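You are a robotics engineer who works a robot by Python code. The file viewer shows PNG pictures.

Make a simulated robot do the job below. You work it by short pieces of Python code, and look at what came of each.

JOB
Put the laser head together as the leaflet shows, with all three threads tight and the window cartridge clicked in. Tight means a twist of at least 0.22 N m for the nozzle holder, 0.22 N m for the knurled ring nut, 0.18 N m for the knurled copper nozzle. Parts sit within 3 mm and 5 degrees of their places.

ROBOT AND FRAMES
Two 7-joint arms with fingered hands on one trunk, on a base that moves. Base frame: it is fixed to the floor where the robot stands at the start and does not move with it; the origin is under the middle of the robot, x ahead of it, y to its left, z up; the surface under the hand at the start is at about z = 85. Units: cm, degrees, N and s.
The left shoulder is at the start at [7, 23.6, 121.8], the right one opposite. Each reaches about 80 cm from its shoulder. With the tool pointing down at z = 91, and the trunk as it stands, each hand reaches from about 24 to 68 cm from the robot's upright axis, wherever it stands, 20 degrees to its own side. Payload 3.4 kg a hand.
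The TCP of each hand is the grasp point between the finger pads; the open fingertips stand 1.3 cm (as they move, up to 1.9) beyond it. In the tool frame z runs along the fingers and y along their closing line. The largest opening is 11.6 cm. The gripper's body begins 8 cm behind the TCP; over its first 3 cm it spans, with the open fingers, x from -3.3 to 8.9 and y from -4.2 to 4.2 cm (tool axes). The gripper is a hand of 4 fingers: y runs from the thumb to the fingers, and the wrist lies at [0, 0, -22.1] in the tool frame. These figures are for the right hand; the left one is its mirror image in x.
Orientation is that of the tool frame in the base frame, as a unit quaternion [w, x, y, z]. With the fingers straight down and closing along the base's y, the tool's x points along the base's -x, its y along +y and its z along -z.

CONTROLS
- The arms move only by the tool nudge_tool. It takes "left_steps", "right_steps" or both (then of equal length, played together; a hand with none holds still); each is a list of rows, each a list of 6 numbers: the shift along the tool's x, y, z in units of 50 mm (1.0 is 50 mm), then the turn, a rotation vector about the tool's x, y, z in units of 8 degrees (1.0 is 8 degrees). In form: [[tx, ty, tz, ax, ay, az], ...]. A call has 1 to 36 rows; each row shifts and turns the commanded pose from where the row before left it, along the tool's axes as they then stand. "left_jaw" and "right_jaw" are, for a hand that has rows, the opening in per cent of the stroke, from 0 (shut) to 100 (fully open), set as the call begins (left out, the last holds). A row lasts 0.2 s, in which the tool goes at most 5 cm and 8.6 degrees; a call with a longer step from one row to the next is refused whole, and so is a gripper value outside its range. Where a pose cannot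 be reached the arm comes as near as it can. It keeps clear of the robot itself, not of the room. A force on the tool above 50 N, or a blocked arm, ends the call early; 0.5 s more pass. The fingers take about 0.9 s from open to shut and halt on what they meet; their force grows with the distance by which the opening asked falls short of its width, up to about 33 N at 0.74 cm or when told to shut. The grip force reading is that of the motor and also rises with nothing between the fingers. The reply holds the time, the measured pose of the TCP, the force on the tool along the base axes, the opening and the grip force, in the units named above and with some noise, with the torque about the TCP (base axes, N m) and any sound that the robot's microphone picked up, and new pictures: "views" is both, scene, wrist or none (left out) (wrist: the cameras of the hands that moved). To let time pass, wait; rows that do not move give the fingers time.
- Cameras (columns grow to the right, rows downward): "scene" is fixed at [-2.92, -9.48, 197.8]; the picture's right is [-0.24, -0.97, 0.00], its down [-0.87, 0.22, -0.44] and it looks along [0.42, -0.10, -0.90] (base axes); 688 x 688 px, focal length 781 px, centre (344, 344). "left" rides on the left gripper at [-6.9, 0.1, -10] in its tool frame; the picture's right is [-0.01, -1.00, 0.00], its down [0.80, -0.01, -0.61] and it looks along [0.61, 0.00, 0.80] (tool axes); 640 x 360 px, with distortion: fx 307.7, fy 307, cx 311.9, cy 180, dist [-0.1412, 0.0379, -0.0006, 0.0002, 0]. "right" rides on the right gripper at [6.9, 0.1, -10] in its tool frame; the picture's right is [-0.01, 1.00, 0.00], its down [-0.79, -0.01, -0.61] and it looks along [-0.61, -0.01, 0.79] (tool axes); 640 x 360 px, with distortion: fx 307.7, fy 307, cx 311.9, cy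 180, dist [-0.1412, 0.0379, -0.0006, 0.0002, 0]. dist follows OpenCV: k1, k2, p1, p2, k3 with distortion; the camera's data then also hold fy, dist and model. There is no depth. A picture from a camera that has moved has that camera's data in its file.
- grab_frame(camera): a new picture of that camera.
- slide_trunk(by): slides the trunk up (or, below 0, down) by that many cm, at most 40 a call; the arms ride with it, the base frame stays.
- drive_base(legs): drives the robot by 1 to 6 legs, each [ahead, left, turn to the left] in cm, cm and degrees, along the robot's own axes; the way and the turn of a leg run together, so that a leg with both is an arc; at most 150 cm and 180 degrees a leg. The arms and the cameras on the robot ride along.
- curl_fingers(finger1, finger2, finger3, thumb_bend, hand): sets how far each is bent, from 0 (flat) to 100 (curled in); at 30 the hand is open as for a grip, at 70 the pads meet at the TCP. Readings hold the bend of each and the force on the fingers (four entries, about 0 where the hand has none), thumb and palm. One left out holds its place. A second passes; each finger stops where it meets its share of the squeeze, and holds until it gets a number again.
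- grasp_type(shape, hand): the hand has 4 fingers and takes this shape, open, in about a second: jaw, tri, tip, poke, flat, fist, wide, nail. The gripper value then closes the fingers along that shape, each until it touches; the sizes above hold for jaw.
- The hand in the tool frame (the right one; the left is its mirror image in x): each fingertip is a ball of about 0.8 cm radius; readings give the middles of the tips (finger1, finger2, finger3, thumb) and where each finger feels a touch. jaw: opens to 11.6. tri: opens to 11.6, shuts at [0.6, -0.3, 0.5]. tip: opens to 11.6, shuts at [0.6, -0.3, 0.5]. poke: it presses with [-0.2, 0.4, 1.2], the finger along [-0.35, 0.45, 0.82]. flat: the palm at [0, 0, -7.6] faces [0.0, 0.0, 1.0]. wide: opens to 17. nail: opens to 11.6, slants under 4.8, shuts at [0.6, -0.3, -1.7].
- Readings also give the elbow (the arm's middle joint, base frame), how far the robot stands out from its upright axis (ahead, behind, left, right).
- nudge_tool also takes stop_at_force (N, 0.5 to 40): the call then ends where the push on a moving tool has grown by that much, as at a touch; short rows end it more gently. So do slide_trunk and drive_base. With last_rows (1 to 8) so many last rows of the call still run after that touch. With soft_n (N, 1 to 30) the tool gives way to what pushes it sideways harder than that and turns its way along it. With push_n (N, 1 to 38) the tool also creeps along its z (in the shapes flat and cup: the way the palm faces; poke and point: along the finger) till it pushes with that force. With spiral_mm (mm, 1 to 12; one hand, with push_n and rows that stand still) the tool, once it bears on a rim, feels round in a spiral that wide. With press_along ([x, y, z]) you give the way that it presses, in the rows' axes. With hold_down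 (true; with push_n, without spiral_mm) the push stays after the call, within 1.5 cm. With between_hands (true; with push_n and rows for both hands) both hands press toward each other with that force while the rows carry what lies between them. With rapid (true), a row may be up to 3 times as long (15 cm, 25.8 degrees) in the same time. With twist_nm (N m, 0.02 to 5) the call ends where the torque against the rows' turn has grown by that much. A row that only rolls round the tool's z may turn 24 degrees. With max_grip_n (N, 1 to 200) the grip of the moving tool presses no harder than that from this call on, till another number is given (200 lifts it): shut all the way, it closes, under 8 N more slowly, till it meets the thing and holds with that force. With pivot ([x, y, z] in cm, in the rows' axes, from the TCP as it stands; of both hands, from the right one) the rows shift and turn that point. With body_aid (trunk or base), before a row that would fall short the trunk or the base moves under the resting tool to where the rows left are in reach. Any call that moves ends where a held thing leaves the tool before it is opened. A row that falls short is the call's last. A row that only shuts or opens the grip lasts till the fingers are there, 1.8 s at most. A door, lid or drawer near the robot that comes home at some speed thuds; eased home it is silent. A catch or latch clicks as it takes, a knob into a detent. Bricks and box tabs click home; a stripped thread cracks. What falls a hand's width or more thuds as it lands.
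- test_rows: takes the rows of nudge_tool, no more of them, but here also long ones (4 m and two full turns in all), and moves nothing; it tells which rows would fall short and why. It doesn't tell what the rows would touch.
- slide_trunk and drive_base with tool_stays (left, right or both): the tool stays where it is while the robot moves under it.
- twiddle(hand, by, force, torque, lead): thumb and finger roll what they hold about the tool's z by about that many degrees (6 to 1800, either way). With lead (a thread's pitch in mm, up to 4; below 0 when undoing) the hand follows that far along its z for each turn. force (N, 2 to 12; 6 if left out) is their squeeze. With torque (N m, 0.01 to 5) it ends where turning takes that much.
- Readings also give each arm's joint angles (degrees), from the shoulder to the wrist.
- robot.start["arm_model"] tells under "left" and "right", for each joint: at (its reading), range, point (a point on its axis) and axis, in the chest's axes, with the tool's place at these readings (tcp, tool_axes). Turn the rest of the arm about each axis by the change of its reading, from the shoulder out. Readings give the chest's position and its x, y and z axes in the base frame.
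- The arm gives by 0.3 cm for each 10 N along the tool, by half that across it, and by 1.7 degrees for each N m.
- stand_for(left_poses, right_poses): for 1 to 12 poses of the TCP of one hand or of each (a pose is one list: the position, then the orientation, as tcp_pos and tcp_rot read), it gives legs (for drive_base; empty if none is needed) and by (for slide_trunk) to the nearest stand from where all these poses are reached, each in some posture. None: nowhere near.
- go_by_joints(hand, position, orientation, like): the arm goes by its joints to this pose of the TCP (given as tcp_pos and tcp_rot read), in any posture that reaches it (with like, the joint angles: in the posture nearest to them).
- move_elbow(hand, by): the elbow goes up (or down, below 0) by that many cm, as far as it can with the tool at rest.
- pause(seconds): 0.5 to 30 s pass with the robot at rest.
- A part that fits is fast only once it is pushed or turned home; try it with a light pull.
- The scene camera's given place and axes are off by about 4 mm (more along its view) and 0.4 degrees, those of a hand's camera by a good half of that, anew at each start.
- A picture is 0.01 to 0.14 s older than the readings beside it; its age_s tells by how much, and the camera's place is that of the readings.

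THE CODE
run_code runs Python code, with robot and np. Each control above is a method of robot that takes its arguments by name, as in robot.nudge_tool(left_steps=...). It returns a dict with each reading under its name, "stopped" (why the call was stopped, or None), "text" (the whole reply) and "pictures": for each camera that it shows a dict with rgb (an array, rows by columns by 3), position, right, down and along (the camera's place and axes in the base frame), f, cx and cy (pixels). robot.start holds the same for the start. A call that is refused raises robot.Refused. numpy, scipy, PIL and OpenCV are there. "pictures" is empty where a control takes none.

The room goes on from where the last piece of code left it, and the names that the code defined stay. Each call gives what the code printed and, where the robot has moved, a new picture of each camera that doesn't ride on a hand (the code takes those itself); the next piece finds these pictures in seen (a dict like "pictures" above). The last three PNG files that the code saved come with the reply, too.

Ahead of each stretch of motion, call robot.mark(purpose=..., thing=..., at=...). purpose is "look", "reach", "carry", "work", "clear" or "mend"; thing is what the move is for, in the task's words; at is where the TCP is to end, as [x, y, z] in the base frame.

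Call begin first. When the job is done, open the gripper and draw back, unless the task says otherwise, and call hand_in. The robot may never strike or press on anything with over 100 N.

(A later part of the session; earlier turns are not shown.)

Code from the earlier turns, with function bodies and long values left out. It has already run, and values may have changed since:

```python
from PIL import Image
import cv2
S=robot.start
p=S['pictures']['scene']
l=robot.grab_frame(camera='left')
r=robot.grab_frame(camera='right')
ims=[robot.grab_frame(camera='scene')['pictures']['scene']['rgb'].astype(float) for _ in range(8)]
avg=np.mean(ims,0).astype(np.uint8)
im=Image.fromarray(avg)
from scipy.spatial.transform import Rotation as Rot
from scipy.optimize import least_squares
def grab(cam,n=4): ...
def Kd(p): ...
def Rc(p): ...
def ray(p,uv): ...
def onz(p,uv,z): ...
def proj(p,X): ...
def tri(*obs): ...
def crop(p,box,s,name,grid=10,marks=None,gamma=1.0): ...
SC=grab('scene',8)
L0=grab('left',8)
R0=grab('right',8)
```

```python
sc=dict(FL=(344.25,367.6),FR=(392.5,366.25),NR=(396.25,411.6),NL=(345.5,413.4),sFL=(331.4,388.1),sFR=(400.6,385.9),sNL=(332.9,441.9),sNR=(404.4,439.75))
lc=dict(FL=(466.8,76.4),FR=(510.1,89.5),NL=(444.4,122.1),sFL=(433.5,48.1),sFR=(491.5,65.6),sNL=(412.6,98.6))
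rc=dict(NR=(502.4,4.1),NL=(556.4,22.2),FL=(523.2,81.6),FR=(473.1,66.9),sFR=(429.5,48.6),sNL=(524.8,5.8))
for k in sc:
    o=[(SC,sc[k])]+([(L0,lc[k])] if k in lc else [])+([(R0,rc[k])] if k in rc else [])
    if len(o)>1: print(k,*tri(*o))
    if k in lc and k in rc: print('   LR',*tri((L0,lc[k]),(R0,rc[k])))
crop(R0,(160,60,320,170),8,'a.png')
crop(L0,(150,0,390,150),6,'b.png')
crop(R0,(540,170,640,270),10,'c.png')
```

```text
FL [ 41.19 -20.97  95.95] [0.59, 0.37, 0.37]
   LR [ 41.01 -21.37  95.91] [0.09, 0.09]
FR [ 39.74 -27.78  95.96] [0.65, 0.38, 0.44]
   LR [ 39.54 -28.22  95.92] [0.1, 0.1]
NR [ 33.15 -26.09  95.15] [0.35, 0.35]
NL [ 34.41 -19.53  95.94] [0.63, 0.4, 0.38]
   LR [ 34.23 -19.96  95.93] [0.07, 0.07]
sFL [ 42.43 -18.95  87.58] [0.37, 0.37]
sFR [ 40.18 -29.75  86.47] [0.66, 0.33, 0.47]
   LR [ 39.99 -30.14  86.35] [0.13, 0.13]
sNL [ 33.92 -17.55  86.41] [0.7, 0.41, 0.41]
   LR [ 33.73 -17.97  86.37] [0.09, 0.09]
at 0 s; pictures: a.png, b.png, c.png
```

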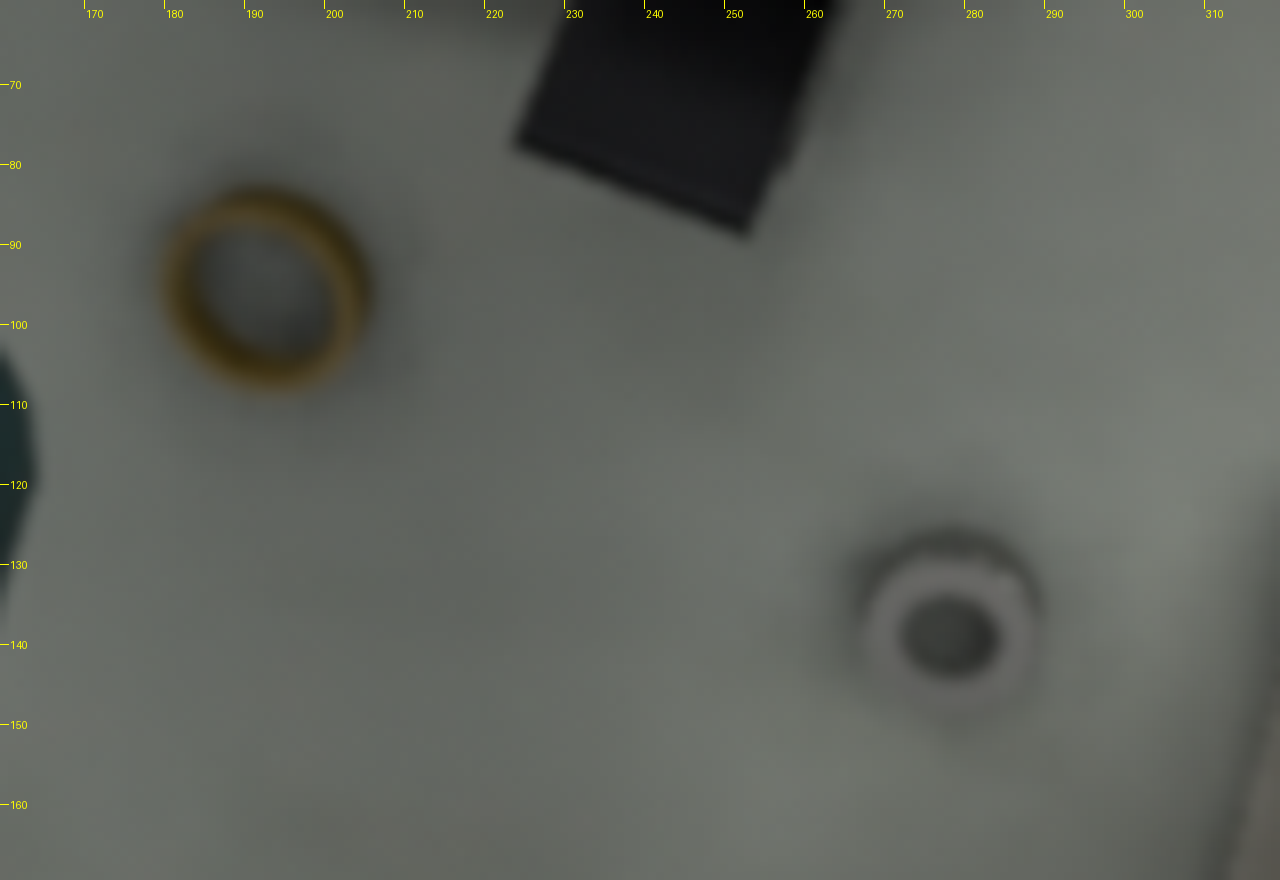

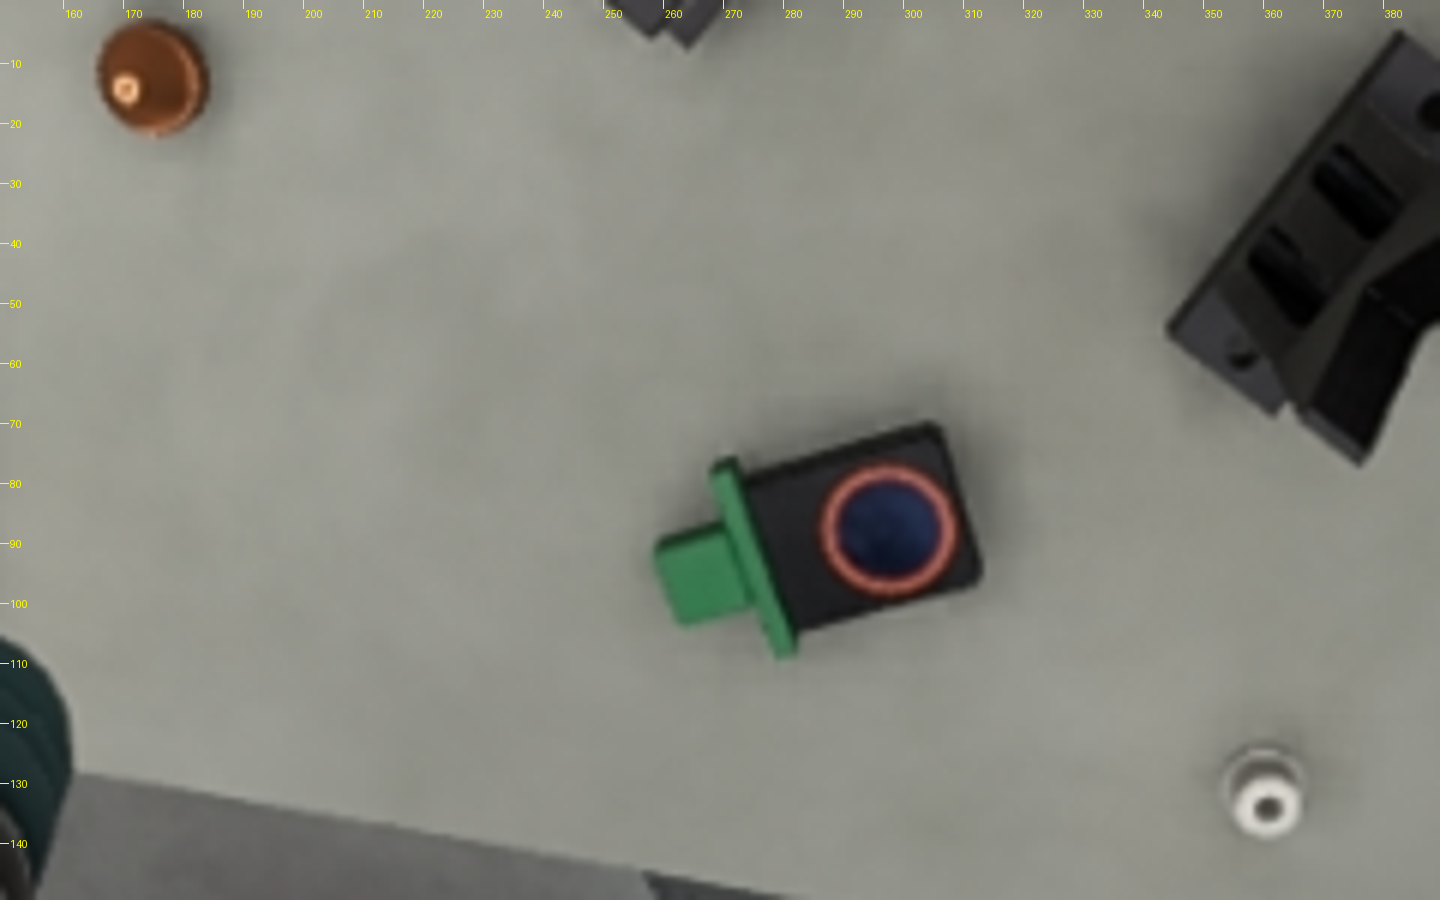

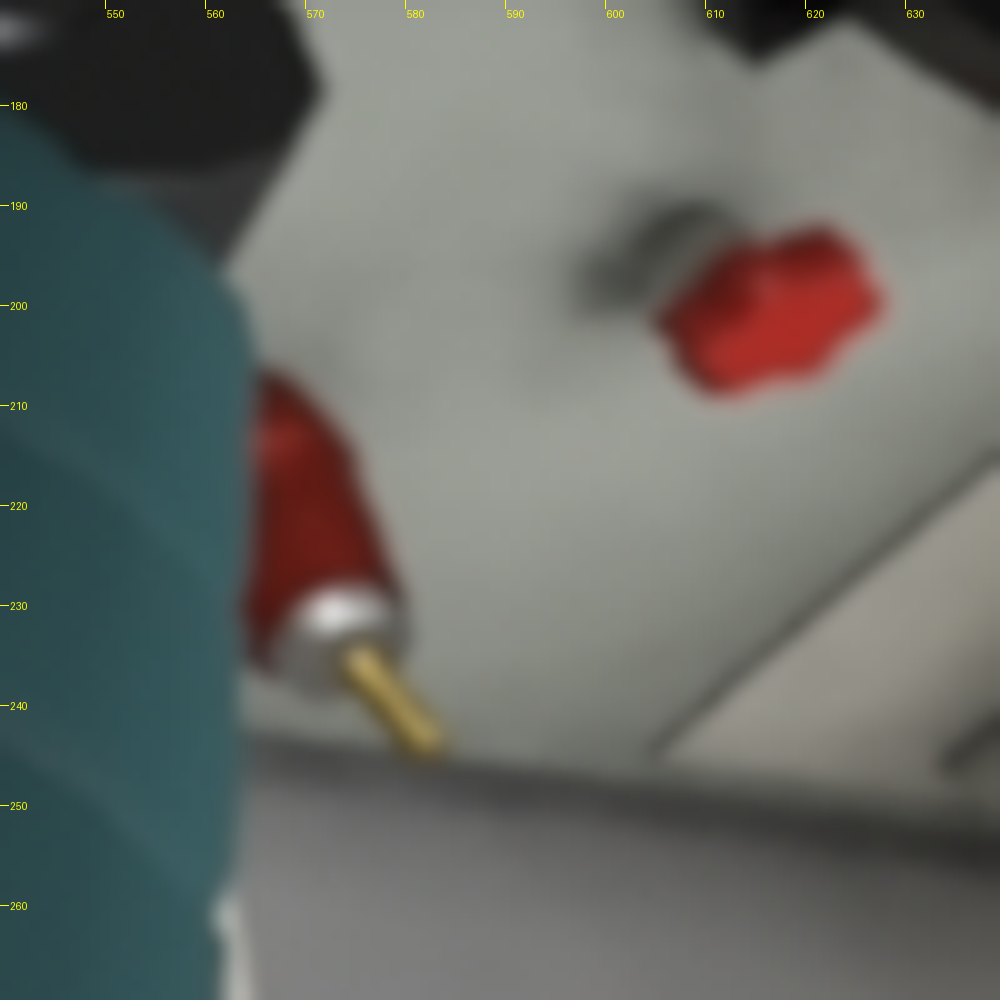

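```python
PICS={'SC':('scene',SC),'L0':('left',L0),'R0':('right',R0)}
OBS={}
def ob(name,pic,uv): OBS.setdefault(name,{})[pic]=uv
for k,v in sc.items(): ob(k,'SC',v)
for k,v in lc.items(): ob(k,'L0',v)
for k,v in rc.items(): ob(k,'R0',v)
ob('noztip','SC',(68.25,414.5));ob('noztip','L0',(170.5,14.3))
ob('win','SC',(203.25,462.75));ob('win','L0',(297.7,87.8))
ob('cer','SC',(289,498.5));ob('cer','L0',(360.8,134.2))
ob('lens','SC',(452.3,415));ob('lens','L0',(514.2,107.8))
ob('ring','SC',(594,301.3));ob('ring','R0',(192,96.4))
CAL={c:np.zeros(6) for c in('scene','left','right')}
def corr(p,c):
    q=dict(p);R=Rc(p)
    q['position']=np.array(p['position'])+R.T@c[:3]
    R2=Rot.from_rotvec(np.radians(c[3:])).as_matrix()@R
    q['right'],q['down'],q['along']=R2
    return q
def C(name): cam,p=PICS[name]; return corr(p,CAL[cam])
PT={}
def BA(show=True):
    names=[k for k in OBS if len(OBS[k])>1]
    X0=[tri(*[(C(pn),uv) for pn,uv in OBS[k].items()])[0] for k in names]
    cams=['scene','left','right']; hp=[n for n in PICS if PICS[n][0]!='scene']
    sig={'scene':np.array([.4,.4,.6,.4,.4,.4]),'left':np.array([.22,.22,.3,.25,.25,.25]),'right':np.array([.22,.22,.3,.25,.25,.25])}
    sp=np.array([.04,.04,.04,.08,.08,.08])
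    n0=18+6*len(hp)
    def f(x):
        cal={c:x[6*i:6*i+6] for i,c in enumerate(cams)}
        ex={n:x[18+6*i:24+6*i] for i,n in enumerate(hp)}
        P={n:corr(p,cal[c]+ex.get(n,0)) for n,(c,p) in PICS.items()}
        r=[cal[c]/sig[c] for c in cams]+[ex[n]/sp for n in hp]
        for n in P:
            ks=[i for i,k in enumerate(names) if n in OBS[k]]
            if ks: r.append(((proj(P[n],[x[n0+3*i:n0+3*i+3] for i in ks])-np.array([OBS[names[i]][n] for i in ks]))/0.5).ravel())
        return np.concatenate(r)
    s=least_squares(f,np.concatenate([CAL[c] for c in cams]+[np.zeros(6*len(hp))]+X0),loss='soft_l1',f_scale=2)
    for i,c in enumerate(cams): CAL[c]=s.x[6*i:6*i+6]
    cov=np.linalg.pinv(s.jac.T@s.jac); sd=np.sqrt(np.diag(cov))
    for i,k in enumerate(names):
        PT[k]=s.x[n0+3*i:n0+3*i+3]
        if show: print(k,PT[k],'sd',sd[n0+3*i:n0+3*i+3],{n:np.round(proj(C(n),PT[k])[0]-uv,1).tolist() for n,uv in OBS[k].items()})
    print(CAL,'cost',s.cost)
BA()
print('table edge',[onz(C('L0'),uv,85.3) for uv in[(162,128),(256,144),(590,208)]])
print('nut',onz(C('R0'),(278.25,139.25),86.8))
print('holder base',onz(C('SC'),(125,254),85.3))
print('leaflet bottom',onz(C('SC'),(205.5,315.5),85.3),onz(C('SC'),(465,310),85.3))
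print('leaflet top R',tri((C('SC'),(481.5,127.5)),(C('R0'),(308,322))))
print('leaflet top L',tri((C('SC'),(182,133)),(C('R0'),(576,336))))
```

```text
FL [ 41.01 -21.27  95.81] sd [0.22 0.22 0.34] {'SC': [-0.3, -0.1], 'L0': [-0.0, 0.1], 'R0': [-0.1, -0.0]}
FR [ 39.55 -28.1   95.79] sd [0.22 0.22 0.34] {'SC': [0.3, -0.0], 'L0': [-0.3, -0.1], 'R0': [0.1, 0.1]}
NR [ 32.79 -26.69  95.84] sd [0.22 0.22 0.35] {'SC': [-0.1, -0.2], 'R0': [-0.1, -0.1]}
NL [ 34.22 -19.82  95.78] sd [0.22 0.22 0.34] {'SC': [0.2, -0.1], 'L0': [-0.2, -0.1], 'R0': [0.0, -0.0]}
sFL [ 42.23 -19.63  86.23] sd [0.24 0.24 0.43] {'SC': [-0.0, 0.0], 'L0': [-0.0, -0.0]}
sFR [ 40.   -30.07  86.22] sd [0.24 0.23 0.43] {'SC': [-0.2, 0.3], 'L0': [0.0, 0.1], 'R0': [-0.1, 0.2]}
sNL [ 33.74 -17.83  86.21] sd [0.24 0.24 0.41] {'SC': [0.1, 0.1], 'L0': [-0.1, -0.0], 'R0': [0.0, 0.1]}
noztip [47.13 19.78 87.19] sd [0.27 0.37 0.54] {'SC': [0.1, 0.0], 'L0': [-0.2, -0.0]}
win [35.22  1.49 86.16] sd [0.25 0.28 0.45] {'SC': [0.0, -0.0], 'L0': [-0.1, -0.0]}
cer [26.87 -9.63 86.5 ] sd [0.25 0.25 0.43] {'SC': [-0.0, 0.0], 'L0': [-0.0, -0.0]}
lens [ 33.24 -36.19  87.2 ] sd [0.24 0.26 0.45] {'SC': [0.0, -0.0], 'L0': [-0.1, 0.0]}
ring [ 46.01 -63.87  88.1 ] sd [1.41 1.59 3.47] {'SC': [0.0, 0.0], 'R0': [0.0, 0.1]}
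{'scene': array([ 0.17, -0.06,  0.17,  0.17, -0.4 ,  0.01]), 'left': array([-0.09,  0.01,  0.04, -0.02,  0.12, -0.02]), 'right': array([-0.03,  0.02, -0.03,  0.09, -0.01,  0.05])} cost 2.219477001158511
table edge [array([27.48, 26.91, 85.3 ]), array([23.97,  9.52, 85.3 ]), array([  7.5 , -69.16,  85.3 ])]
nut [ 54.14 -51.94  86.8 ]
holder base [74.7   8.33 85.3 ]
leaflet bottom [59.88 -2.88 85.3 ] [ 50.78 -44.14  85.3 ]
leaflet top R (array([ 65.6 , -47.25, 111.46]), [0.13, 0.13])
leaflet top L (array([ 74.66,  -6.04, 111.34]), [0.14, 0.14])
at 0 s; pictures: none, as the robot has not moved
```

```python
crop(L0,(160,120,480,360),4,'a.png',grid=20,gamma=0.6)
crop(SC,(0,480,688,688),2,'b.png',grid=20,gamma=0.7)
qd=[0,0,1,0]
def Q(yaw):  # fingers down, turned by yaw about base z
    q=(Rot.from_euler('z',yaw,degrees=True)*Rot.from_quat([0,1,0,0])).as_quat(); return [q[3],q[0],q[1],q[2]]
for name,kw in dict(holder=dict(left_poses=[[74.7,8.3,88]+qd]),
   holder_body=dict(left_poses=[[74.7,8.3,88]+qd,[36.9,-24,104]+qd]),
   right=dict(right_poses=[[33.2,-36.2,87]+qd,[45.5,-64,86.5]+qd,[54,-52,86.5]+qd,[36.9,-24,108]+qd]),
   all=dict(left_poses=[[74.7,8.3,88]+qd,[36.9,-24,108]+qd,[26.9,-9.6,86.5]+qd,[47,20,86.5]+qd,[31,-23,92]+qd],right_poses=[[33.2,-36.2,87]+qd,[45.5,-64,86.5]+qd,[54,-52,86.5]+qd,[36.9,-24,108]+qd])).items():
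    try: print(name,robot.stand_for(**kw)['text'])
    except Exception as e: print(name,'ERR',e)
```

```text
holder legs: [[15.0, 30.0, 0.0], [0.0, 0.0, -60.0]]
by: 0.0
holder_body legs: [[0.0, 0.0, -60.0]]
by: -10.0
right legs: [[0.0, -15.0, 0.0], [0.0, 0.0, 15.0]]
by: 0.0
all legs: None
by: None
at 0 s; pictures: scene, a.png, b.png
```

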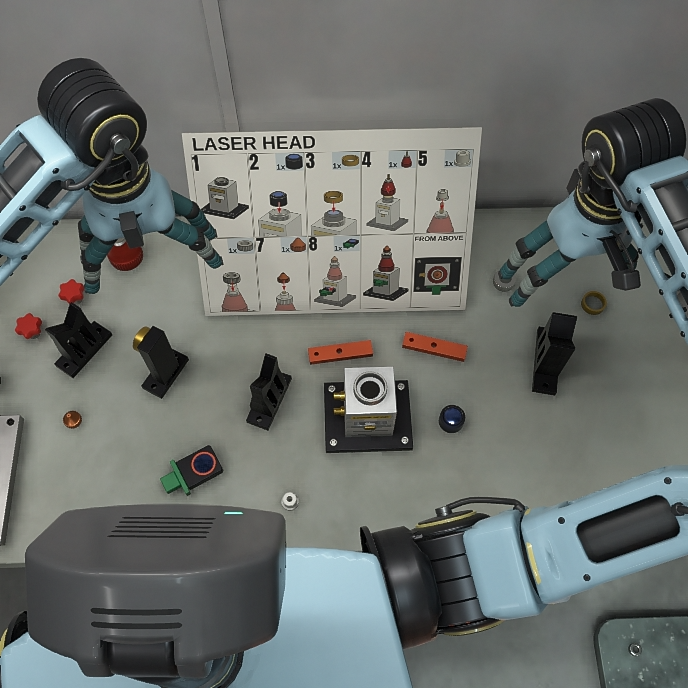

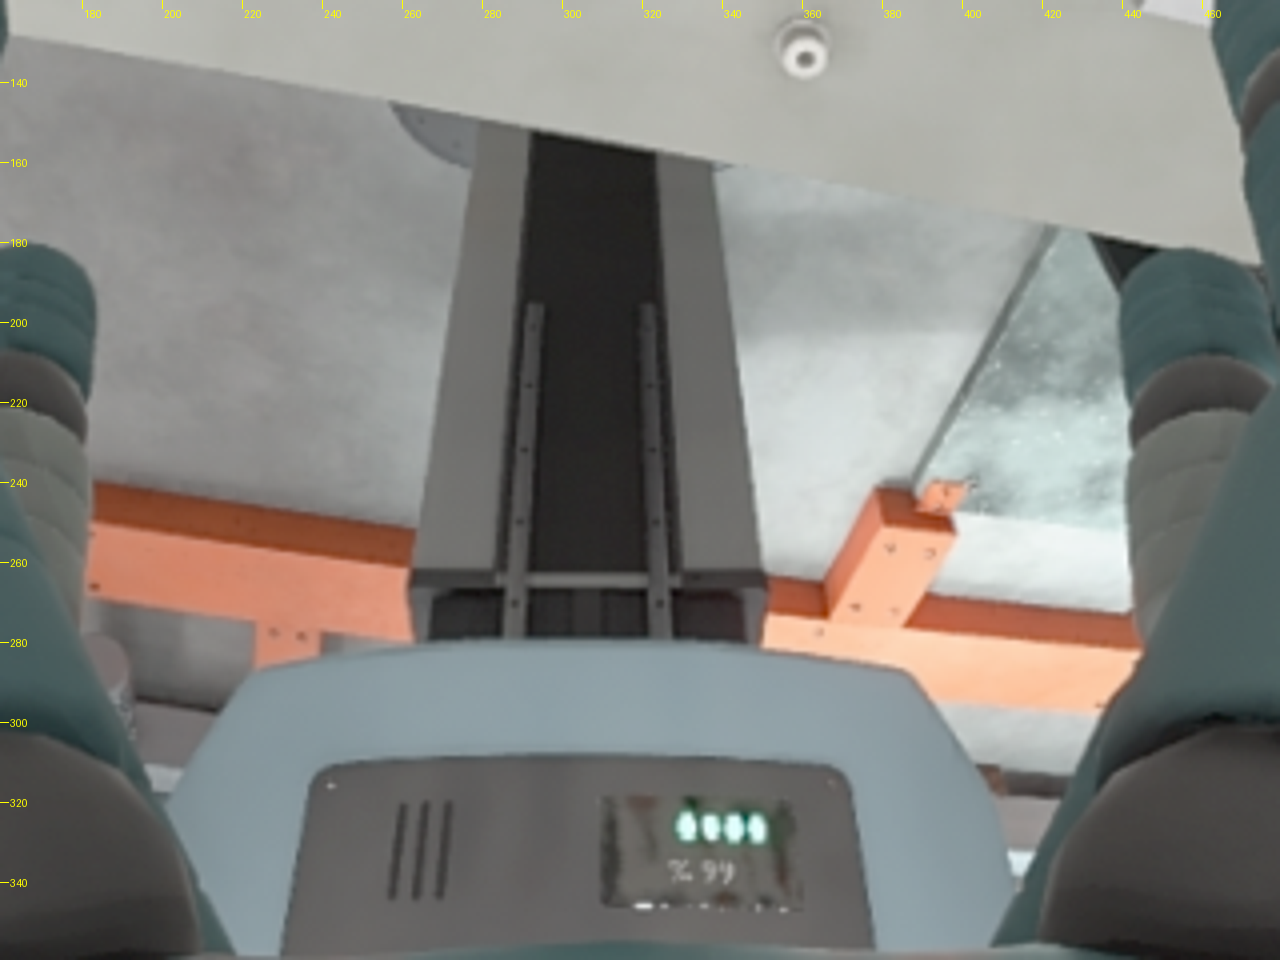

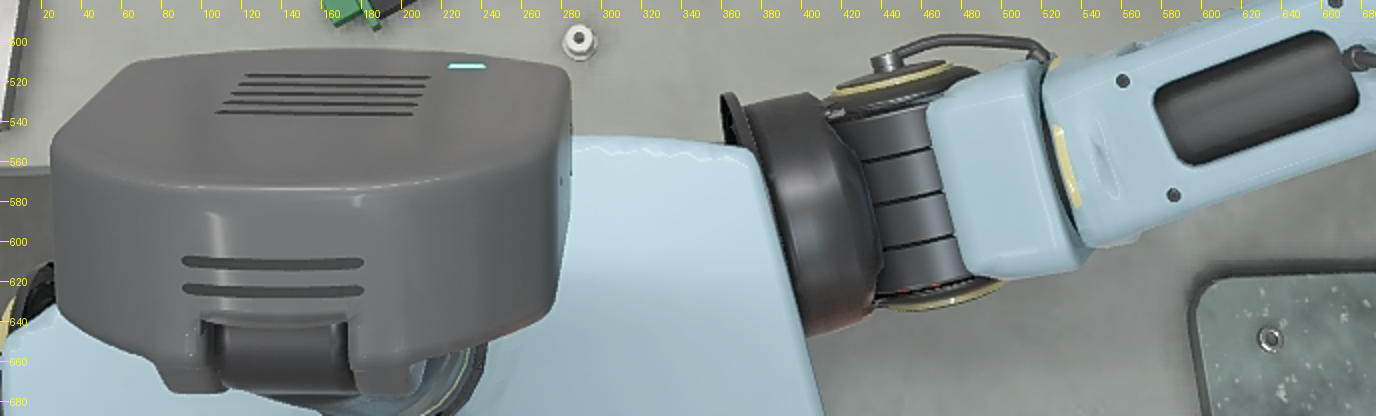

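```python
AM=S['arm_model']
def FK(h,q,full=False):
    m=AM[h]; R=np.eye(3); t=np.zeros(3); pts=[]
    for i in range(7):
        a=np.array(m['axis'][i]);a/=np.linalg.norm(a);p=np.array(m['point'][i])
        pts.append(R@p+t)
        Ri=Rot.from_rotvec(a*np.radians(q[i]-m['at'][i])).as_matrix()
        t=t+R@(p-Ri@p); R=R@Ri
    P=R@np.array(m['tcp'])+t; A=R@np.array(m['tool_axes']).T
    return (P,A,pts) if full else (P,A)
def Rdown(yaw): return Rot.from_euler('z',yaw,degrees=True).as_matrix()@np.diag([-1.,1,-1])
def toChest(stand,P,A):
    x,y,hd,z=stand; Rb=Rot.from_euler('z',hd,degrees=True).as_matrix()
    return Rb.T@(np.array(P,float)-[x,y,z])-[0.3,0,0],Rb.T@A
def IK(h,stand,P,A,q0=None):
    Pc,Ac=toChest(stand,P,A); rg=np.array(AM[h]['range']); q0=np.array(AM[h]['at'] if q0 is None else q0,float)
    def f(q):
        p,a=FK(h,q); return np.r_[p-Pc,np.degrees(Rot.from_matrix(a@Ac.T).as_rotvec())*.5,0.002*(q-q0)]
    s=least_squares(f,np.clip(q0,rg[:,0]+3.1,rg[:,1]-3.1),bounds=(rg[:,0]+3,rg[:,1]-3))
    return s.x,np.linalg.norm(s.fun[:6])
for h in('left','right'):
    P,A,pts=FK(h,AM[h]['at'],True); print(h,P,np.linalg.norm(pts[3]-pts[1]),np.linalg.norm(pts[5]-pts[3]))
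    q=list(AM[h]['at']);q[3]=2;P,A,pts=FK(h,q,True);print(np.linalg.norm(pts[5]-pts[1]))
    q[3]=144;P,A,pts=FK(h,q,True);print(np.linalg.norm(pts[5]-pts[1]))
T=dict(right=dict(lens=[33.2,-36.2,87],ring=[45.5,-63,86.3],nut=[54,-52,86.3],body=[36.9,-24,99],bodyhi=[36.9,-24,112]),
       left=dict(holder=[74.7,8.3,87],holderup=[74.7,8.3,100],body=[36.9,-24,99],bodyhi=[36.9,-24,113],cer=[26.9,-9.6,86.5],noz=[47,19.5,86.3],cart=[33,5,86.3],slot=[29,-22.5,92]))
print('ring',onz(C('SC'),(594,301.3),86),onz(C('R0'),(192,96.4),86))
for stand in[(0,0,0,121.7),(4,-4,-12,121.7),(6,-3,-25,118),(3,0,-35,121.7),(8,0,-20,121.7)]:
    print(stand)
    for h in T:
        for k,P in T[h].items():
            q,e=IK(h,stand,P,Rdown(stand[2])); print('  ',h,k,np.round(q),round(e,1),'r',round(np.hypot(P[0]-stand[0],P[1]-stand[1])))
```

```text
left [45.95 -0.53  3.17] 27.498061749876122 30.483231455998883
57.78775159772156
23.45508914570184
right [ 35.9  -46.02  -1.7 ] 27.49736896504827 30.48607715006967
57.789950759402
23.455724555974108
ring [ 46.95 -64.9   86.  ] [ 46.82 -64.74  86.  ]
(0, 0, 0, 121.7)
   right lens [  -6.   93.  -21.  125. -104.   66.  128.] 0.0 r 49
   right ring [  51.   58.  -40.   35. -113.   83.   60.] 0.0 r 78
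   right nut [  59.   46.  -47.   37. -118.   84.   74.] 0.0 r 75
   right body [-28. 137.  18. 130. -65.  53. 140.] 0.0 r 44
   right bodyhi [ -9. 138.  21. 124. -45.  71. 129.] 0.0 r 44
   left holder [  78.   -7.  -85.   11. -100.   68.  -71.] 10.1 r 75
   left holderup [ 89.  -7. -86.  11. -95.  80. -72.] 9.1 r 75
   left body [ 88. -20. -90.  67. -92.  85.  -3.] 4.5 r 44
   left bodyhi [114. -20. -90.  63. -66.  87.  -7.] 4.9 r 44
   left cer [  75.   -3. -103.  101. -107.   81.   17.] 0.0 r 29
   left noz [  78.   46.  -99.   98. -101.   75.  -36.] 0.0 r 51
   left cart [  76.   29. -102.  118. -110.   79.    2.] 0.0 r 33
   left slot [  71.  -20.  -90.   78. -109.   89.    7.] 3.0 r 37
(4, -4, -12, 121.7)
   right lens [-53. 132.  20. 127. -93.  44. 155.] 0.0 r 43
   right ring [  51.   50.  -43.   53. -117.   87.   84.] 0.0 r 72
   right nut [-63. 144.  19.  77. -46.  43.  99.] 5.8 r 69
   right body [-50. 144.  48. 126. -71.  60. 164.] 0.0 r 39
   right bodyhi [-30. 144.  51. 121. -48.  73. 151.] 0.0 r 39
   left holder [ 78.   9. -89.  11. -92.  75. -87.] 2.4 r 72
   left holderup [ 90.   9. -90.  11. -91.  89. -87.] 1.3 r 72
   left body [ 90.  -7. -91.  84. -89.  89.   1.] 0.0 r 39
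   left bodyhi [105.  -9. -80.  77. -77. 101.  -2.] 0.0 r 39
   left cer [  73.   15. -105.  124. -114.   84.   23.] 0.0 r 24
   left noz [  81.   78. -106.  120. -105.   70.  -45.] 0.0 r 49
   left cart [  75.   54. -109.  140. -120.   78.    1.] 0.0 r 30
   left slot [ 83.  -9. -98.  95. -98.  83.  15.] 0.0 r 31
(6, -3, -25, 118)
   right lens [-55. 144.  32. 122. -80.  47. 157.] 0.0 r 43
   right ring [-63. 144.  22.  71. -45.  50.  96.] 5.6 r 72
   right nut [-63. 144.  35.  82. -60.  49. 117.] 9.9 r 69
   right body [-63. 144.  70. 122. -73.  73. 169.] 2.1 r 37
   right bodyhi [-62. 144.  90. 113. -62.  94. 169.] 1.8 r 37
   left holder [ 81.  47. -91.  57. -91.  80. -80.] 0.0 r 70
   left holderup [ 94.  48. -88.  60. -90.  95. -79.] 0.0 r 70
   left body [ 93.   7. -87.  98. -87.  93.   1.] 0.0 r 37
   left bodyhi [107.   4. -77.  88. -73. 105.  -2.] 0.0 r 37
   left cer [  76.   21. -103.  136. -111.   87.   26.] 0.0 r 22
   left noz [  83.  107. -106.  137. -105.   74.  -58.] 0.0 r 47
   left cart [  44.   59.  -75.  141. -118.   95.  -11.] 5.8 r 28
   left slot [ 86.   2. -94. 107. -95.  87.  15.] 0.0 r 30
(3, 0, -35, 121.7)
   right lens [-63. 144.  40. 113. -81.  46. 154.] 5.9 r 47
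   right ring [-63. 144.  30.  79. -56.  42. 111.] 15.6 r 76
   right nut [-63. 144.  39.  89. -66.  40. 127.] 20.1 r 73
   right body [-63. 144.  64. 120. -76.  63. 167.] 8.2 r 42
   right bodyhi [-63. 144.  83. 113. -67.  82. 165.] 6.9 r 42
   left holder [ 76.  54. -91.  53. -89.  75. -91.] 0.0 r 72
   left holderup [ 90.  59. -90.  60. -90.  91. -89.] 0.0 r 72
   left body [ 89.  18. -90.  99. -91.  90.  -9.] 0.0 r 42
   left bodyhi [101.  15. -79.  92. -78. 103. -10.] 0.0 r 42
   left cer [  73.   31. -106.  132. -117.   83.   16.] 0.0 r 26
   left noz [  78.  112. -110.  133. -109.   65.  -65.] 0.0 r 48
   left cart [  45.   69.  -84.  141. -124.   82.  -16.] 4.2 r 30
   left slot [  82.   12.  -97.  106. -100.   84.    5.] 0.0 r 34
(8, 0, -20, 121.7)
   right lens [-53. 133.  20. 125. -91.  43. 153.] 0.0 r 44
   right ring [  61.   40.  -49.   38. -120.   85.   81.] 0.0 r 73
   right nut [-63. 144.  23.  79. -51.  43. 105.] 7.5 r 69
   right body [-49. 144.  48. 129. -71.  60. 165.] 0.0 r 38
   right bodyhi [-28. 144.  50. 123. -47.  72. 152.] 0.0 r 38
   left holder [ 77.  34. -92.  50. -92.  77. -73.] 0.0 r 67
   left holderup [ 90.  38. -89.  58. -91.  91. -70.] 0.0 r 67
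   left body [ 90.  -7. -91.  86. -89.  89.   3.] 0.0 r 38
   left bodyhi [105.  -8. -80.  79. -77. 100.   0.] 0.0 r 38
   left cer [  72.    9. -106.  123. -115.   85.   28.] 0.0 r 21
   left noz [  79.   90. -109.  135. -112.   69.  -41.] 0.0 r 44
   left cart [  58.   48.  -98.  141. -126.   89.    5.] 2.0 r 25
   left slot [ 83. -11. -99.  94. -97.  83.  16.] 0.0 r 31
at 0 s; pictures: none, as the robot has not moved
```

```python
from scipy.ndimage import uniform_filter1d
def q2R(q): return Rot.from_quat([q[1],q[2],q[3],q[0]]).as_matrix()
def R2q(R): q=Rot.from_matrix(R).as_quat(); return [q[3],q[0],q[1],q[2]]
MOUNT={}
for h,p in(('left',L0),('right',R0)):
    ps=[robot.grab_frame(camera=h)['pictures'][h] for _ in range(6)]
    print(h,np.std([q['position'] for q in ps],0)*10,np.std([q['along'] for q in ps],0)*57.3)
    A=q2R(S[h+'_tcp_rot']); print(A.T@(p['position']-np.array(S[h+'_tcp_pos'])),np.round(Rc(p)@A,4).tolist())
def PR(v):  # v=[x,y,z,yaw,tiltx,tilty]
    v=np.r_[v,np.zeros(6-len(v))]
    return v[:3],Rot.from_rotvec(np.radians([v[4],v[5],0])).as_matrix()@Rdown(v[3])
def vec(P,A,near=0):
    z=A[:,2]; ax=np.cross([0,0,-1.],z); s=np.linalg.norm(ax); t=ax/s*np.arctan2(s,-z[2]) if s>1e-9 else np.zeros(3)
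    B=Rot.from_rotvec(-t).as_matrix()@A; yaw=np.degrees(np.arctan2(-B[1,0],-B[0,0])); yaw+=360*round((near-yaw)/360)
    return np.r_[P,yaw,np.degrees(t[:2])]
def rows_of(vs):
    out=[]
    for a,b in zip(vs[:-1],vs[1:]):
        Pa,Ra=PR(a);Pb,Rb=PR(b)
        out.append([float(x) for x in np.r_[Ra.T@(Pb-Pa)/5,np.degrees(Rot.from_matrix(Ra.T@Rb).as_rotvec())/8]])
    return out
def path(v0,wps,v=4.0,w=8.0,sm=2.0,n=None):
    W=[np.array(v0,float)]+[np.r_[x,np.zeros(6-len(x))] for x in wps]
    vv=v if np.ndim(v) else [v]*len(wps)
    d=[max(np.linalg.norm(b[:3]-a[:3])/u,np.linalg.norm(b[3:]-a[3:])/w,1e-3) for a,b,u in zip(W[:-1],W[1:],vv)]
    tt=np.r_[0,np.cumsum(d)]; dt=.02
    t=np.arange(-sm,tt[-1]+sm+dt,dt); X=np.array([np.interp(t,tt,np.array(W)[:,i]) for i in range(6)]).T
    if sm>0: X=uniform_filter1d(X,max(1,int(sm/dt)),axis=0,mode='nearest')
    N=n or int(np.ceil(tt[-1]+sm)); ts=np.linspace(-sm/2-dt,tt[-1]+sm/2+dt,N+1)
    V=np.array([np.interp(ts,t,X[:,i]) for i in range(6)]).T; V[0]=W[0];V[-1]=W[-1]
    return V
LAST=S
def cur(h,near=0): return vec(np.array(LAST[h+'_tcp_pos']),q2R(LAST[h+'_tcp_rot']),near)
ST1=(9,-4,-15)
def rel(v,st=ST1):
    Rb=Rot.from_euler('z',st[2],degrees=True).as_matrix(); return np.r_[Rb.T@(np.array(v[:3])-[st[0],st[1],0]),v[3]-st[2]]
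def test(h,wps,near=0,v0=None):
    vs=[cur(h,near) if v0 is None else v0]
    for b in wps:
        b=np.r_[b,np.zeros(6-len(b))]; a=vs[-1]; k=int(abs(b[3]-a[3])//60)+1
        vs+=[a+(b-a)*(i+1)/k for i in range(k)]
    return robot.test_rows(**{h+'_steps':rows_of(vs)})['text']
print(test('right',[rel(x) for x in[[33.2,-36.2,100,60],[33.2,-36.2,87,60],[33.2,-36.2,102,60],[36.9,-24,98,60],[36.9,-24,105,60],[46.9,-64.8,102,70],[46.9,-64.8,86.3,70],[46.9,-64.8,102,70],[36.9,-24,100,70],[54,-52,102,78],[54,-52,86.3,78]]]))
print(test('left',[rel(x) for x in[[65,12,110,100],[74.7,8.3,100,165],[74.7,8.3,87,165],[72,8.3,105,165],[36.9,-24,105,150],[36.9,-24,98,150]]]))
for k,P in dict(lens=[33.2,-36.2,97],body=[36.9,-24,99],ring=[46.9,-64.8,86.3],nut=[54,-52,86.3]).items():
    print(k,IK('right',ST1+(121.7,),P,Rdown(70),[70,70,-85,110,-100,80,60]))
```

```text
left [0. 0. 0.] [0. 0. 0.]
[ -6.88   0.01 -10.11] [[-0.0075, -1.0, 0.0001], [0.7957, -0.0061, -0.6056], [0.6056, -0.0045, 0.7957]]
right [0. 0. 0.] [0. 0. 0.]
[ 6.76 -0.04 -9.96] [[-0.0092, 1.0, 0.0004], [-0.7948, -0.0071, -0.6068], [-0.6068, -0.0059, 0.7948]]
right hand would fall short: row 8, 12 (row 8: joint 1, 2 at its end (1 is at the shoulder); short by 2.7 cm and 0.0 degrees; another posture of the arm reaches the last pose; with body_aid the robot looks for a place from which the rows are in reach)
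right fingertips at the last pose, as now bent (base frame): [[49.4, -37.0, 85.9], [49.2, -33.2, 85.9], [62.4, -32.5, 85.9], [62.6, -36.3, 85.9]]
every row is in reach
left fingertips at the last pose, as now bent (base frame): [[28.5, -17.9, 97.5], [32.1, -18.8, 97.6], [35.6, -6.1, 97.6], [31.9, -5.1, 97.5]]
lens (array([ 74.88,  80.14, -80.85, 140.9 , -95.92,  88.34,  65.63]), np.float64(0.0004180180577373151))
body (array([ 80.31,  48.62, -82.21, 134.93, -94.05,  94.77,  90.71]), np.float64(0.000711551449250071))
ring (array([ 69.14,  57.6 , -82.28,  55.83, -93.53,  75.67,   2.92]), np.float64(0.002428384934840149))
nut (array([ 71.54,  46.44, -84.66,  64.42, -97.91,  77.36,  23.26]), np.float64(0.0017320671285432215))
at 0 s; pictures: scene
```

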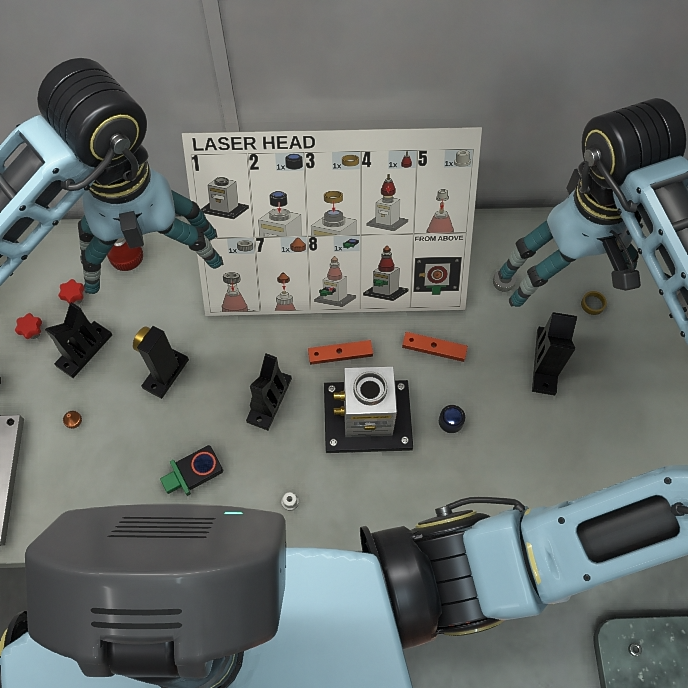

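```python
HIST=[]
def upd(r,show=True,h=None):
    global LAST
    LAST=r; HIST.append({k:v for k,v in r.items() if k!='pictures'})
    if show:
        for ln in r['text'].split('\n'):
            if h and (ln.startswith('left_' if h=='right' else 'right_') or ln.startswith(('chest','stands','trunk'))): continue
            print(ln)
    return r
robot.mark(purpose='reach',thing='lens',at=[33.2,-36.2,87])
r=upd(robot.drive_base(legs=[[9.4,-2.3,-15]]))
```

```text
clock: 3.2
left_tcp_pos: [47.6, -2.65, 124.86]
left_tcp_rot: [-0.001, 0.017, 1.0, 0.001]
left_ft_force: [0.2, -0.2, -0.1]
left_moment: [0.01, 0.03, 0.03]
left_finger_gap: 11.58
left_grip_force: 0.0
left_shape: jaw
left_bend: [30.0, 30.0, 30.0, 30.0]
left_finger forces: [0.0, 0.0, 0.0, 0.0, 0.0, 0.0]
left_fingertips: [[-1.9, 6.61, 0.48], [1.89, 6.57, 0.43], [1.92, -6.63, 0.48], [-1.91, -6.56, 0.57]]
left_joint angles: [113.7, 3.5, -74.9, 61.1, -75.6, 115.0, -26.0]
left_elbow: [33.73, 21.24, 133.58]
right_tcp_pos: [36.06, -47.79, 119.78]
right_tcp_rot: [0.0, 0.017, 1.0, 0.001]
right_ft_force: [0.1, -0.3, -0.3]
right_moment: [-0.03, -0.05, -0.01]
right_finger_gap: 11.6
right_grip_force: 0.0
right_shape: jaw
right_bend: [30.0, 30.0, 30.0, 30.0]
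right_finger forces: [0.1, 0.1, 0.0, 0.0, 0.0, 0.0]
right_fingertips: [[1.87, 6.7, 0.51], [-1.93, 6.61, 0.49], [-1.95, -6.61, 0.49], [1.91, -6.54, 0.45]]
right_joint angles: [14.6, 118.9, -0.3, 98.4, -59.5, 100.1, 97.4]
right_elbow: [6.33, -48.04, 135.34]
trunk travel left (down, up): [-72.5, 21.5]
robot x, y, heading: [1.34, -0.29, -2.0]
stands out: [56.1, 26.3, 29.5, 54.7]
chest position: [1.47, -0.42, 121.91]
chest axes: [[0.9995, -0.0324, -0.0023], [0.0324, 0.9995, 0.0017], [0.0023, -0.0017, 1.0]]
stops so far: 1
stopped in leg 1: the robot was blocked (the scanner: something stands in the base's way); the commanded pose is now the measured one
at 3 s; pictures: scene
```

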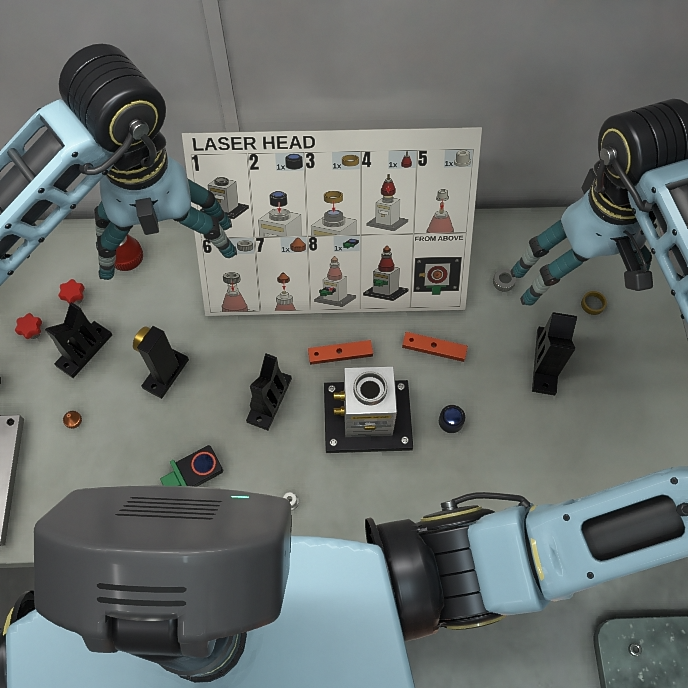

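```python
PICS['L1']=('left',grab('left',6)); PICS['R1']=('right',grab('right',6)); SC1=grab('scene',8)
def leg_to(x,y,hd):
    c=np.array(LAST['robot x, y, heading'],float); dth=hd-c[2]
    d=Rot.from_euler('z',-(c[2]+dth/2),degrees=True).apply([x-c[0],y-c[1],0])[:2]
    d/=np.sinc(dth/360)
    return [float(d[0]),float(d[1]),float(dth)]
print(leg_to(-1.0,-8.5,0))
robot.mark(purpose='reach',thing='lens',at=[33.2,-36.2,87])
r=upd(robot.drive_base(legs=[leg_to(-1.0,-8.5,0)]))
PICS['L2']=('left',grab('left',6)); PICS['R2']=('right',grab('right',6))
crop(PICS['L2'][1],(0,0,640,360),2,'a.png',grid=40)
crop(PICS['R2'][1],(0,0,640,360),2,'b.png',grid=40)
```

```text
[-2.19647086199852, -8.250007051228017, 2.0]
clock: 5.2
left_tcp_pos: [45.52, -9.31, 124.8]
left_tcp_rot: [-0.001, -0.001, 1.0, 0.0]
left_ft_force: [0.4, 0.6, 0.1]
left_moment: [0.0, 0.02, -0.04]
left_finger_gap: 11.58
left_grip_force: 0.1
left_shape: jaw
left_bend: [30.0, 30.0, 30.0, 30.0]
left_finger forces: [0.1, 0.0, 0.1, 0.0, 0.0, 0.0]
left_fingertips: [[-1.9, 6.61, 0.48], [1.89, 6.57, 0.43], [1.92, -6.63, 0.48], [-1.91, -6.56, 0.57]]
left_joint angles: [113.7, 3.4, -74.9, 61.1, -75.6, 115.0, -26.0]
left_elbow: [30.61, 13.8, 133.52]
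right_tcp_pos: [35.42, -54.76, 119.82]
right_tcp_rot: [-0.001, -0.001, 1.0, 0.0]
right_ft_force: [-0.6, 0.4, -0.2]
right_moment: [0.0, -0.01, -0.01]
right_finger_gap: 11.6
right_grip_force: 0.1
right_shape: jaw
right_bend: [30.0, 30.0, 30.0, 30.0]
right_finger forces: [0.0, 0.1, 0.0, 0.1, 0.0, 0.1]
right_fingertips: [[1.87, 6.7, 0.51], [-1.93, 6.61, 0.49], [-1.95, -6.61, 0.49], [1.91, -6.54, 0.45]]
right_joint angles: [14.6, 118.9, -0.3, 98.4, -59.5, 100.1, 97.3]
right_elbow: [5.45, -55.94, 135.3]
trunk travel left (down, up): [-72.5, 21.5]
robot x, y, heading: [-0.85, -8.44, 0.3]
stands out: [56.1, 26.3, 29.6, 54.5]
chest position: [-0.81, -8.48, 121.86]
chest axes: [[1.0, 0.0011, -0.0026], [-0.0011, 1.0, 0.0006], [0.0026, -0.0006, 1.0]]
stops so far: 1
at 5 s; pictures: scene, a.png, b.png
```

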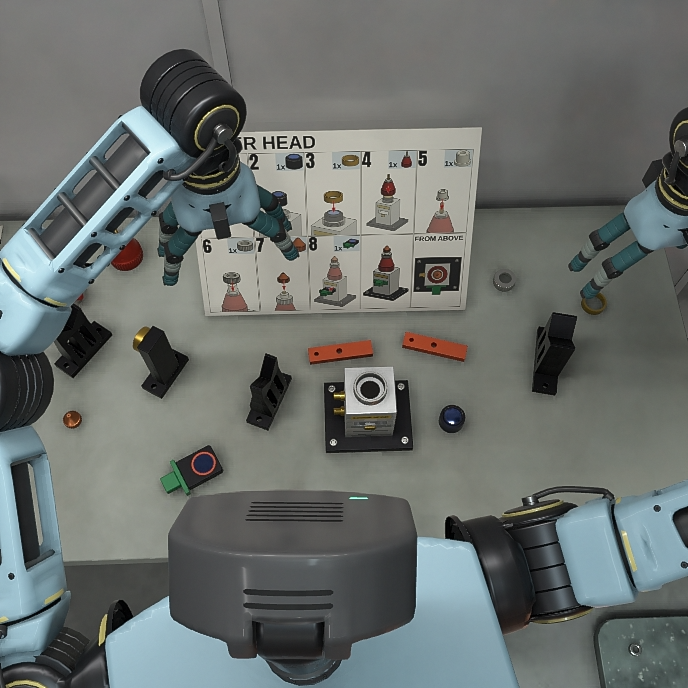

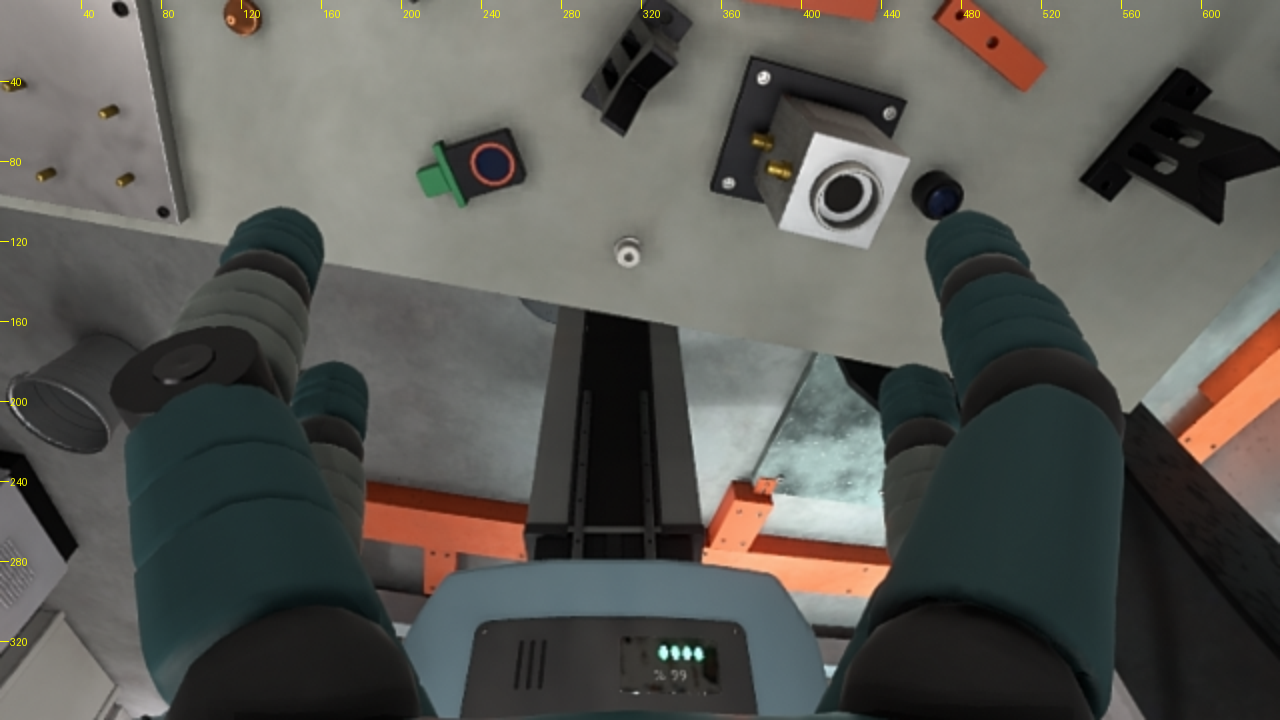

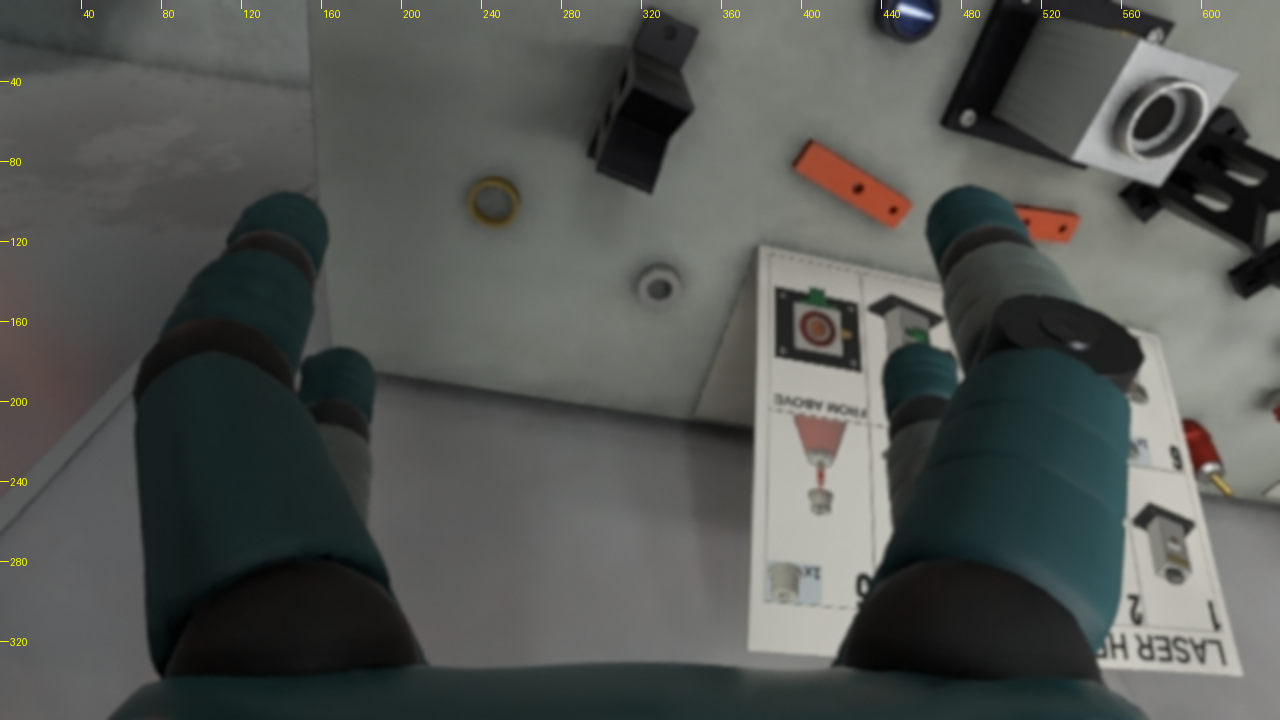

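```python
crop(PICS['L2'][1],(345,20,495,130),10,'a.png')
crop(PICS['R2'][1],(430,0,640,110),7,'b.png')
crop(PICS['R2'][1],(220,0,380,170),7,'c.png',gamma=.7)
```

```text
at 5 s; pictures: a.png, b.png, c.png
```

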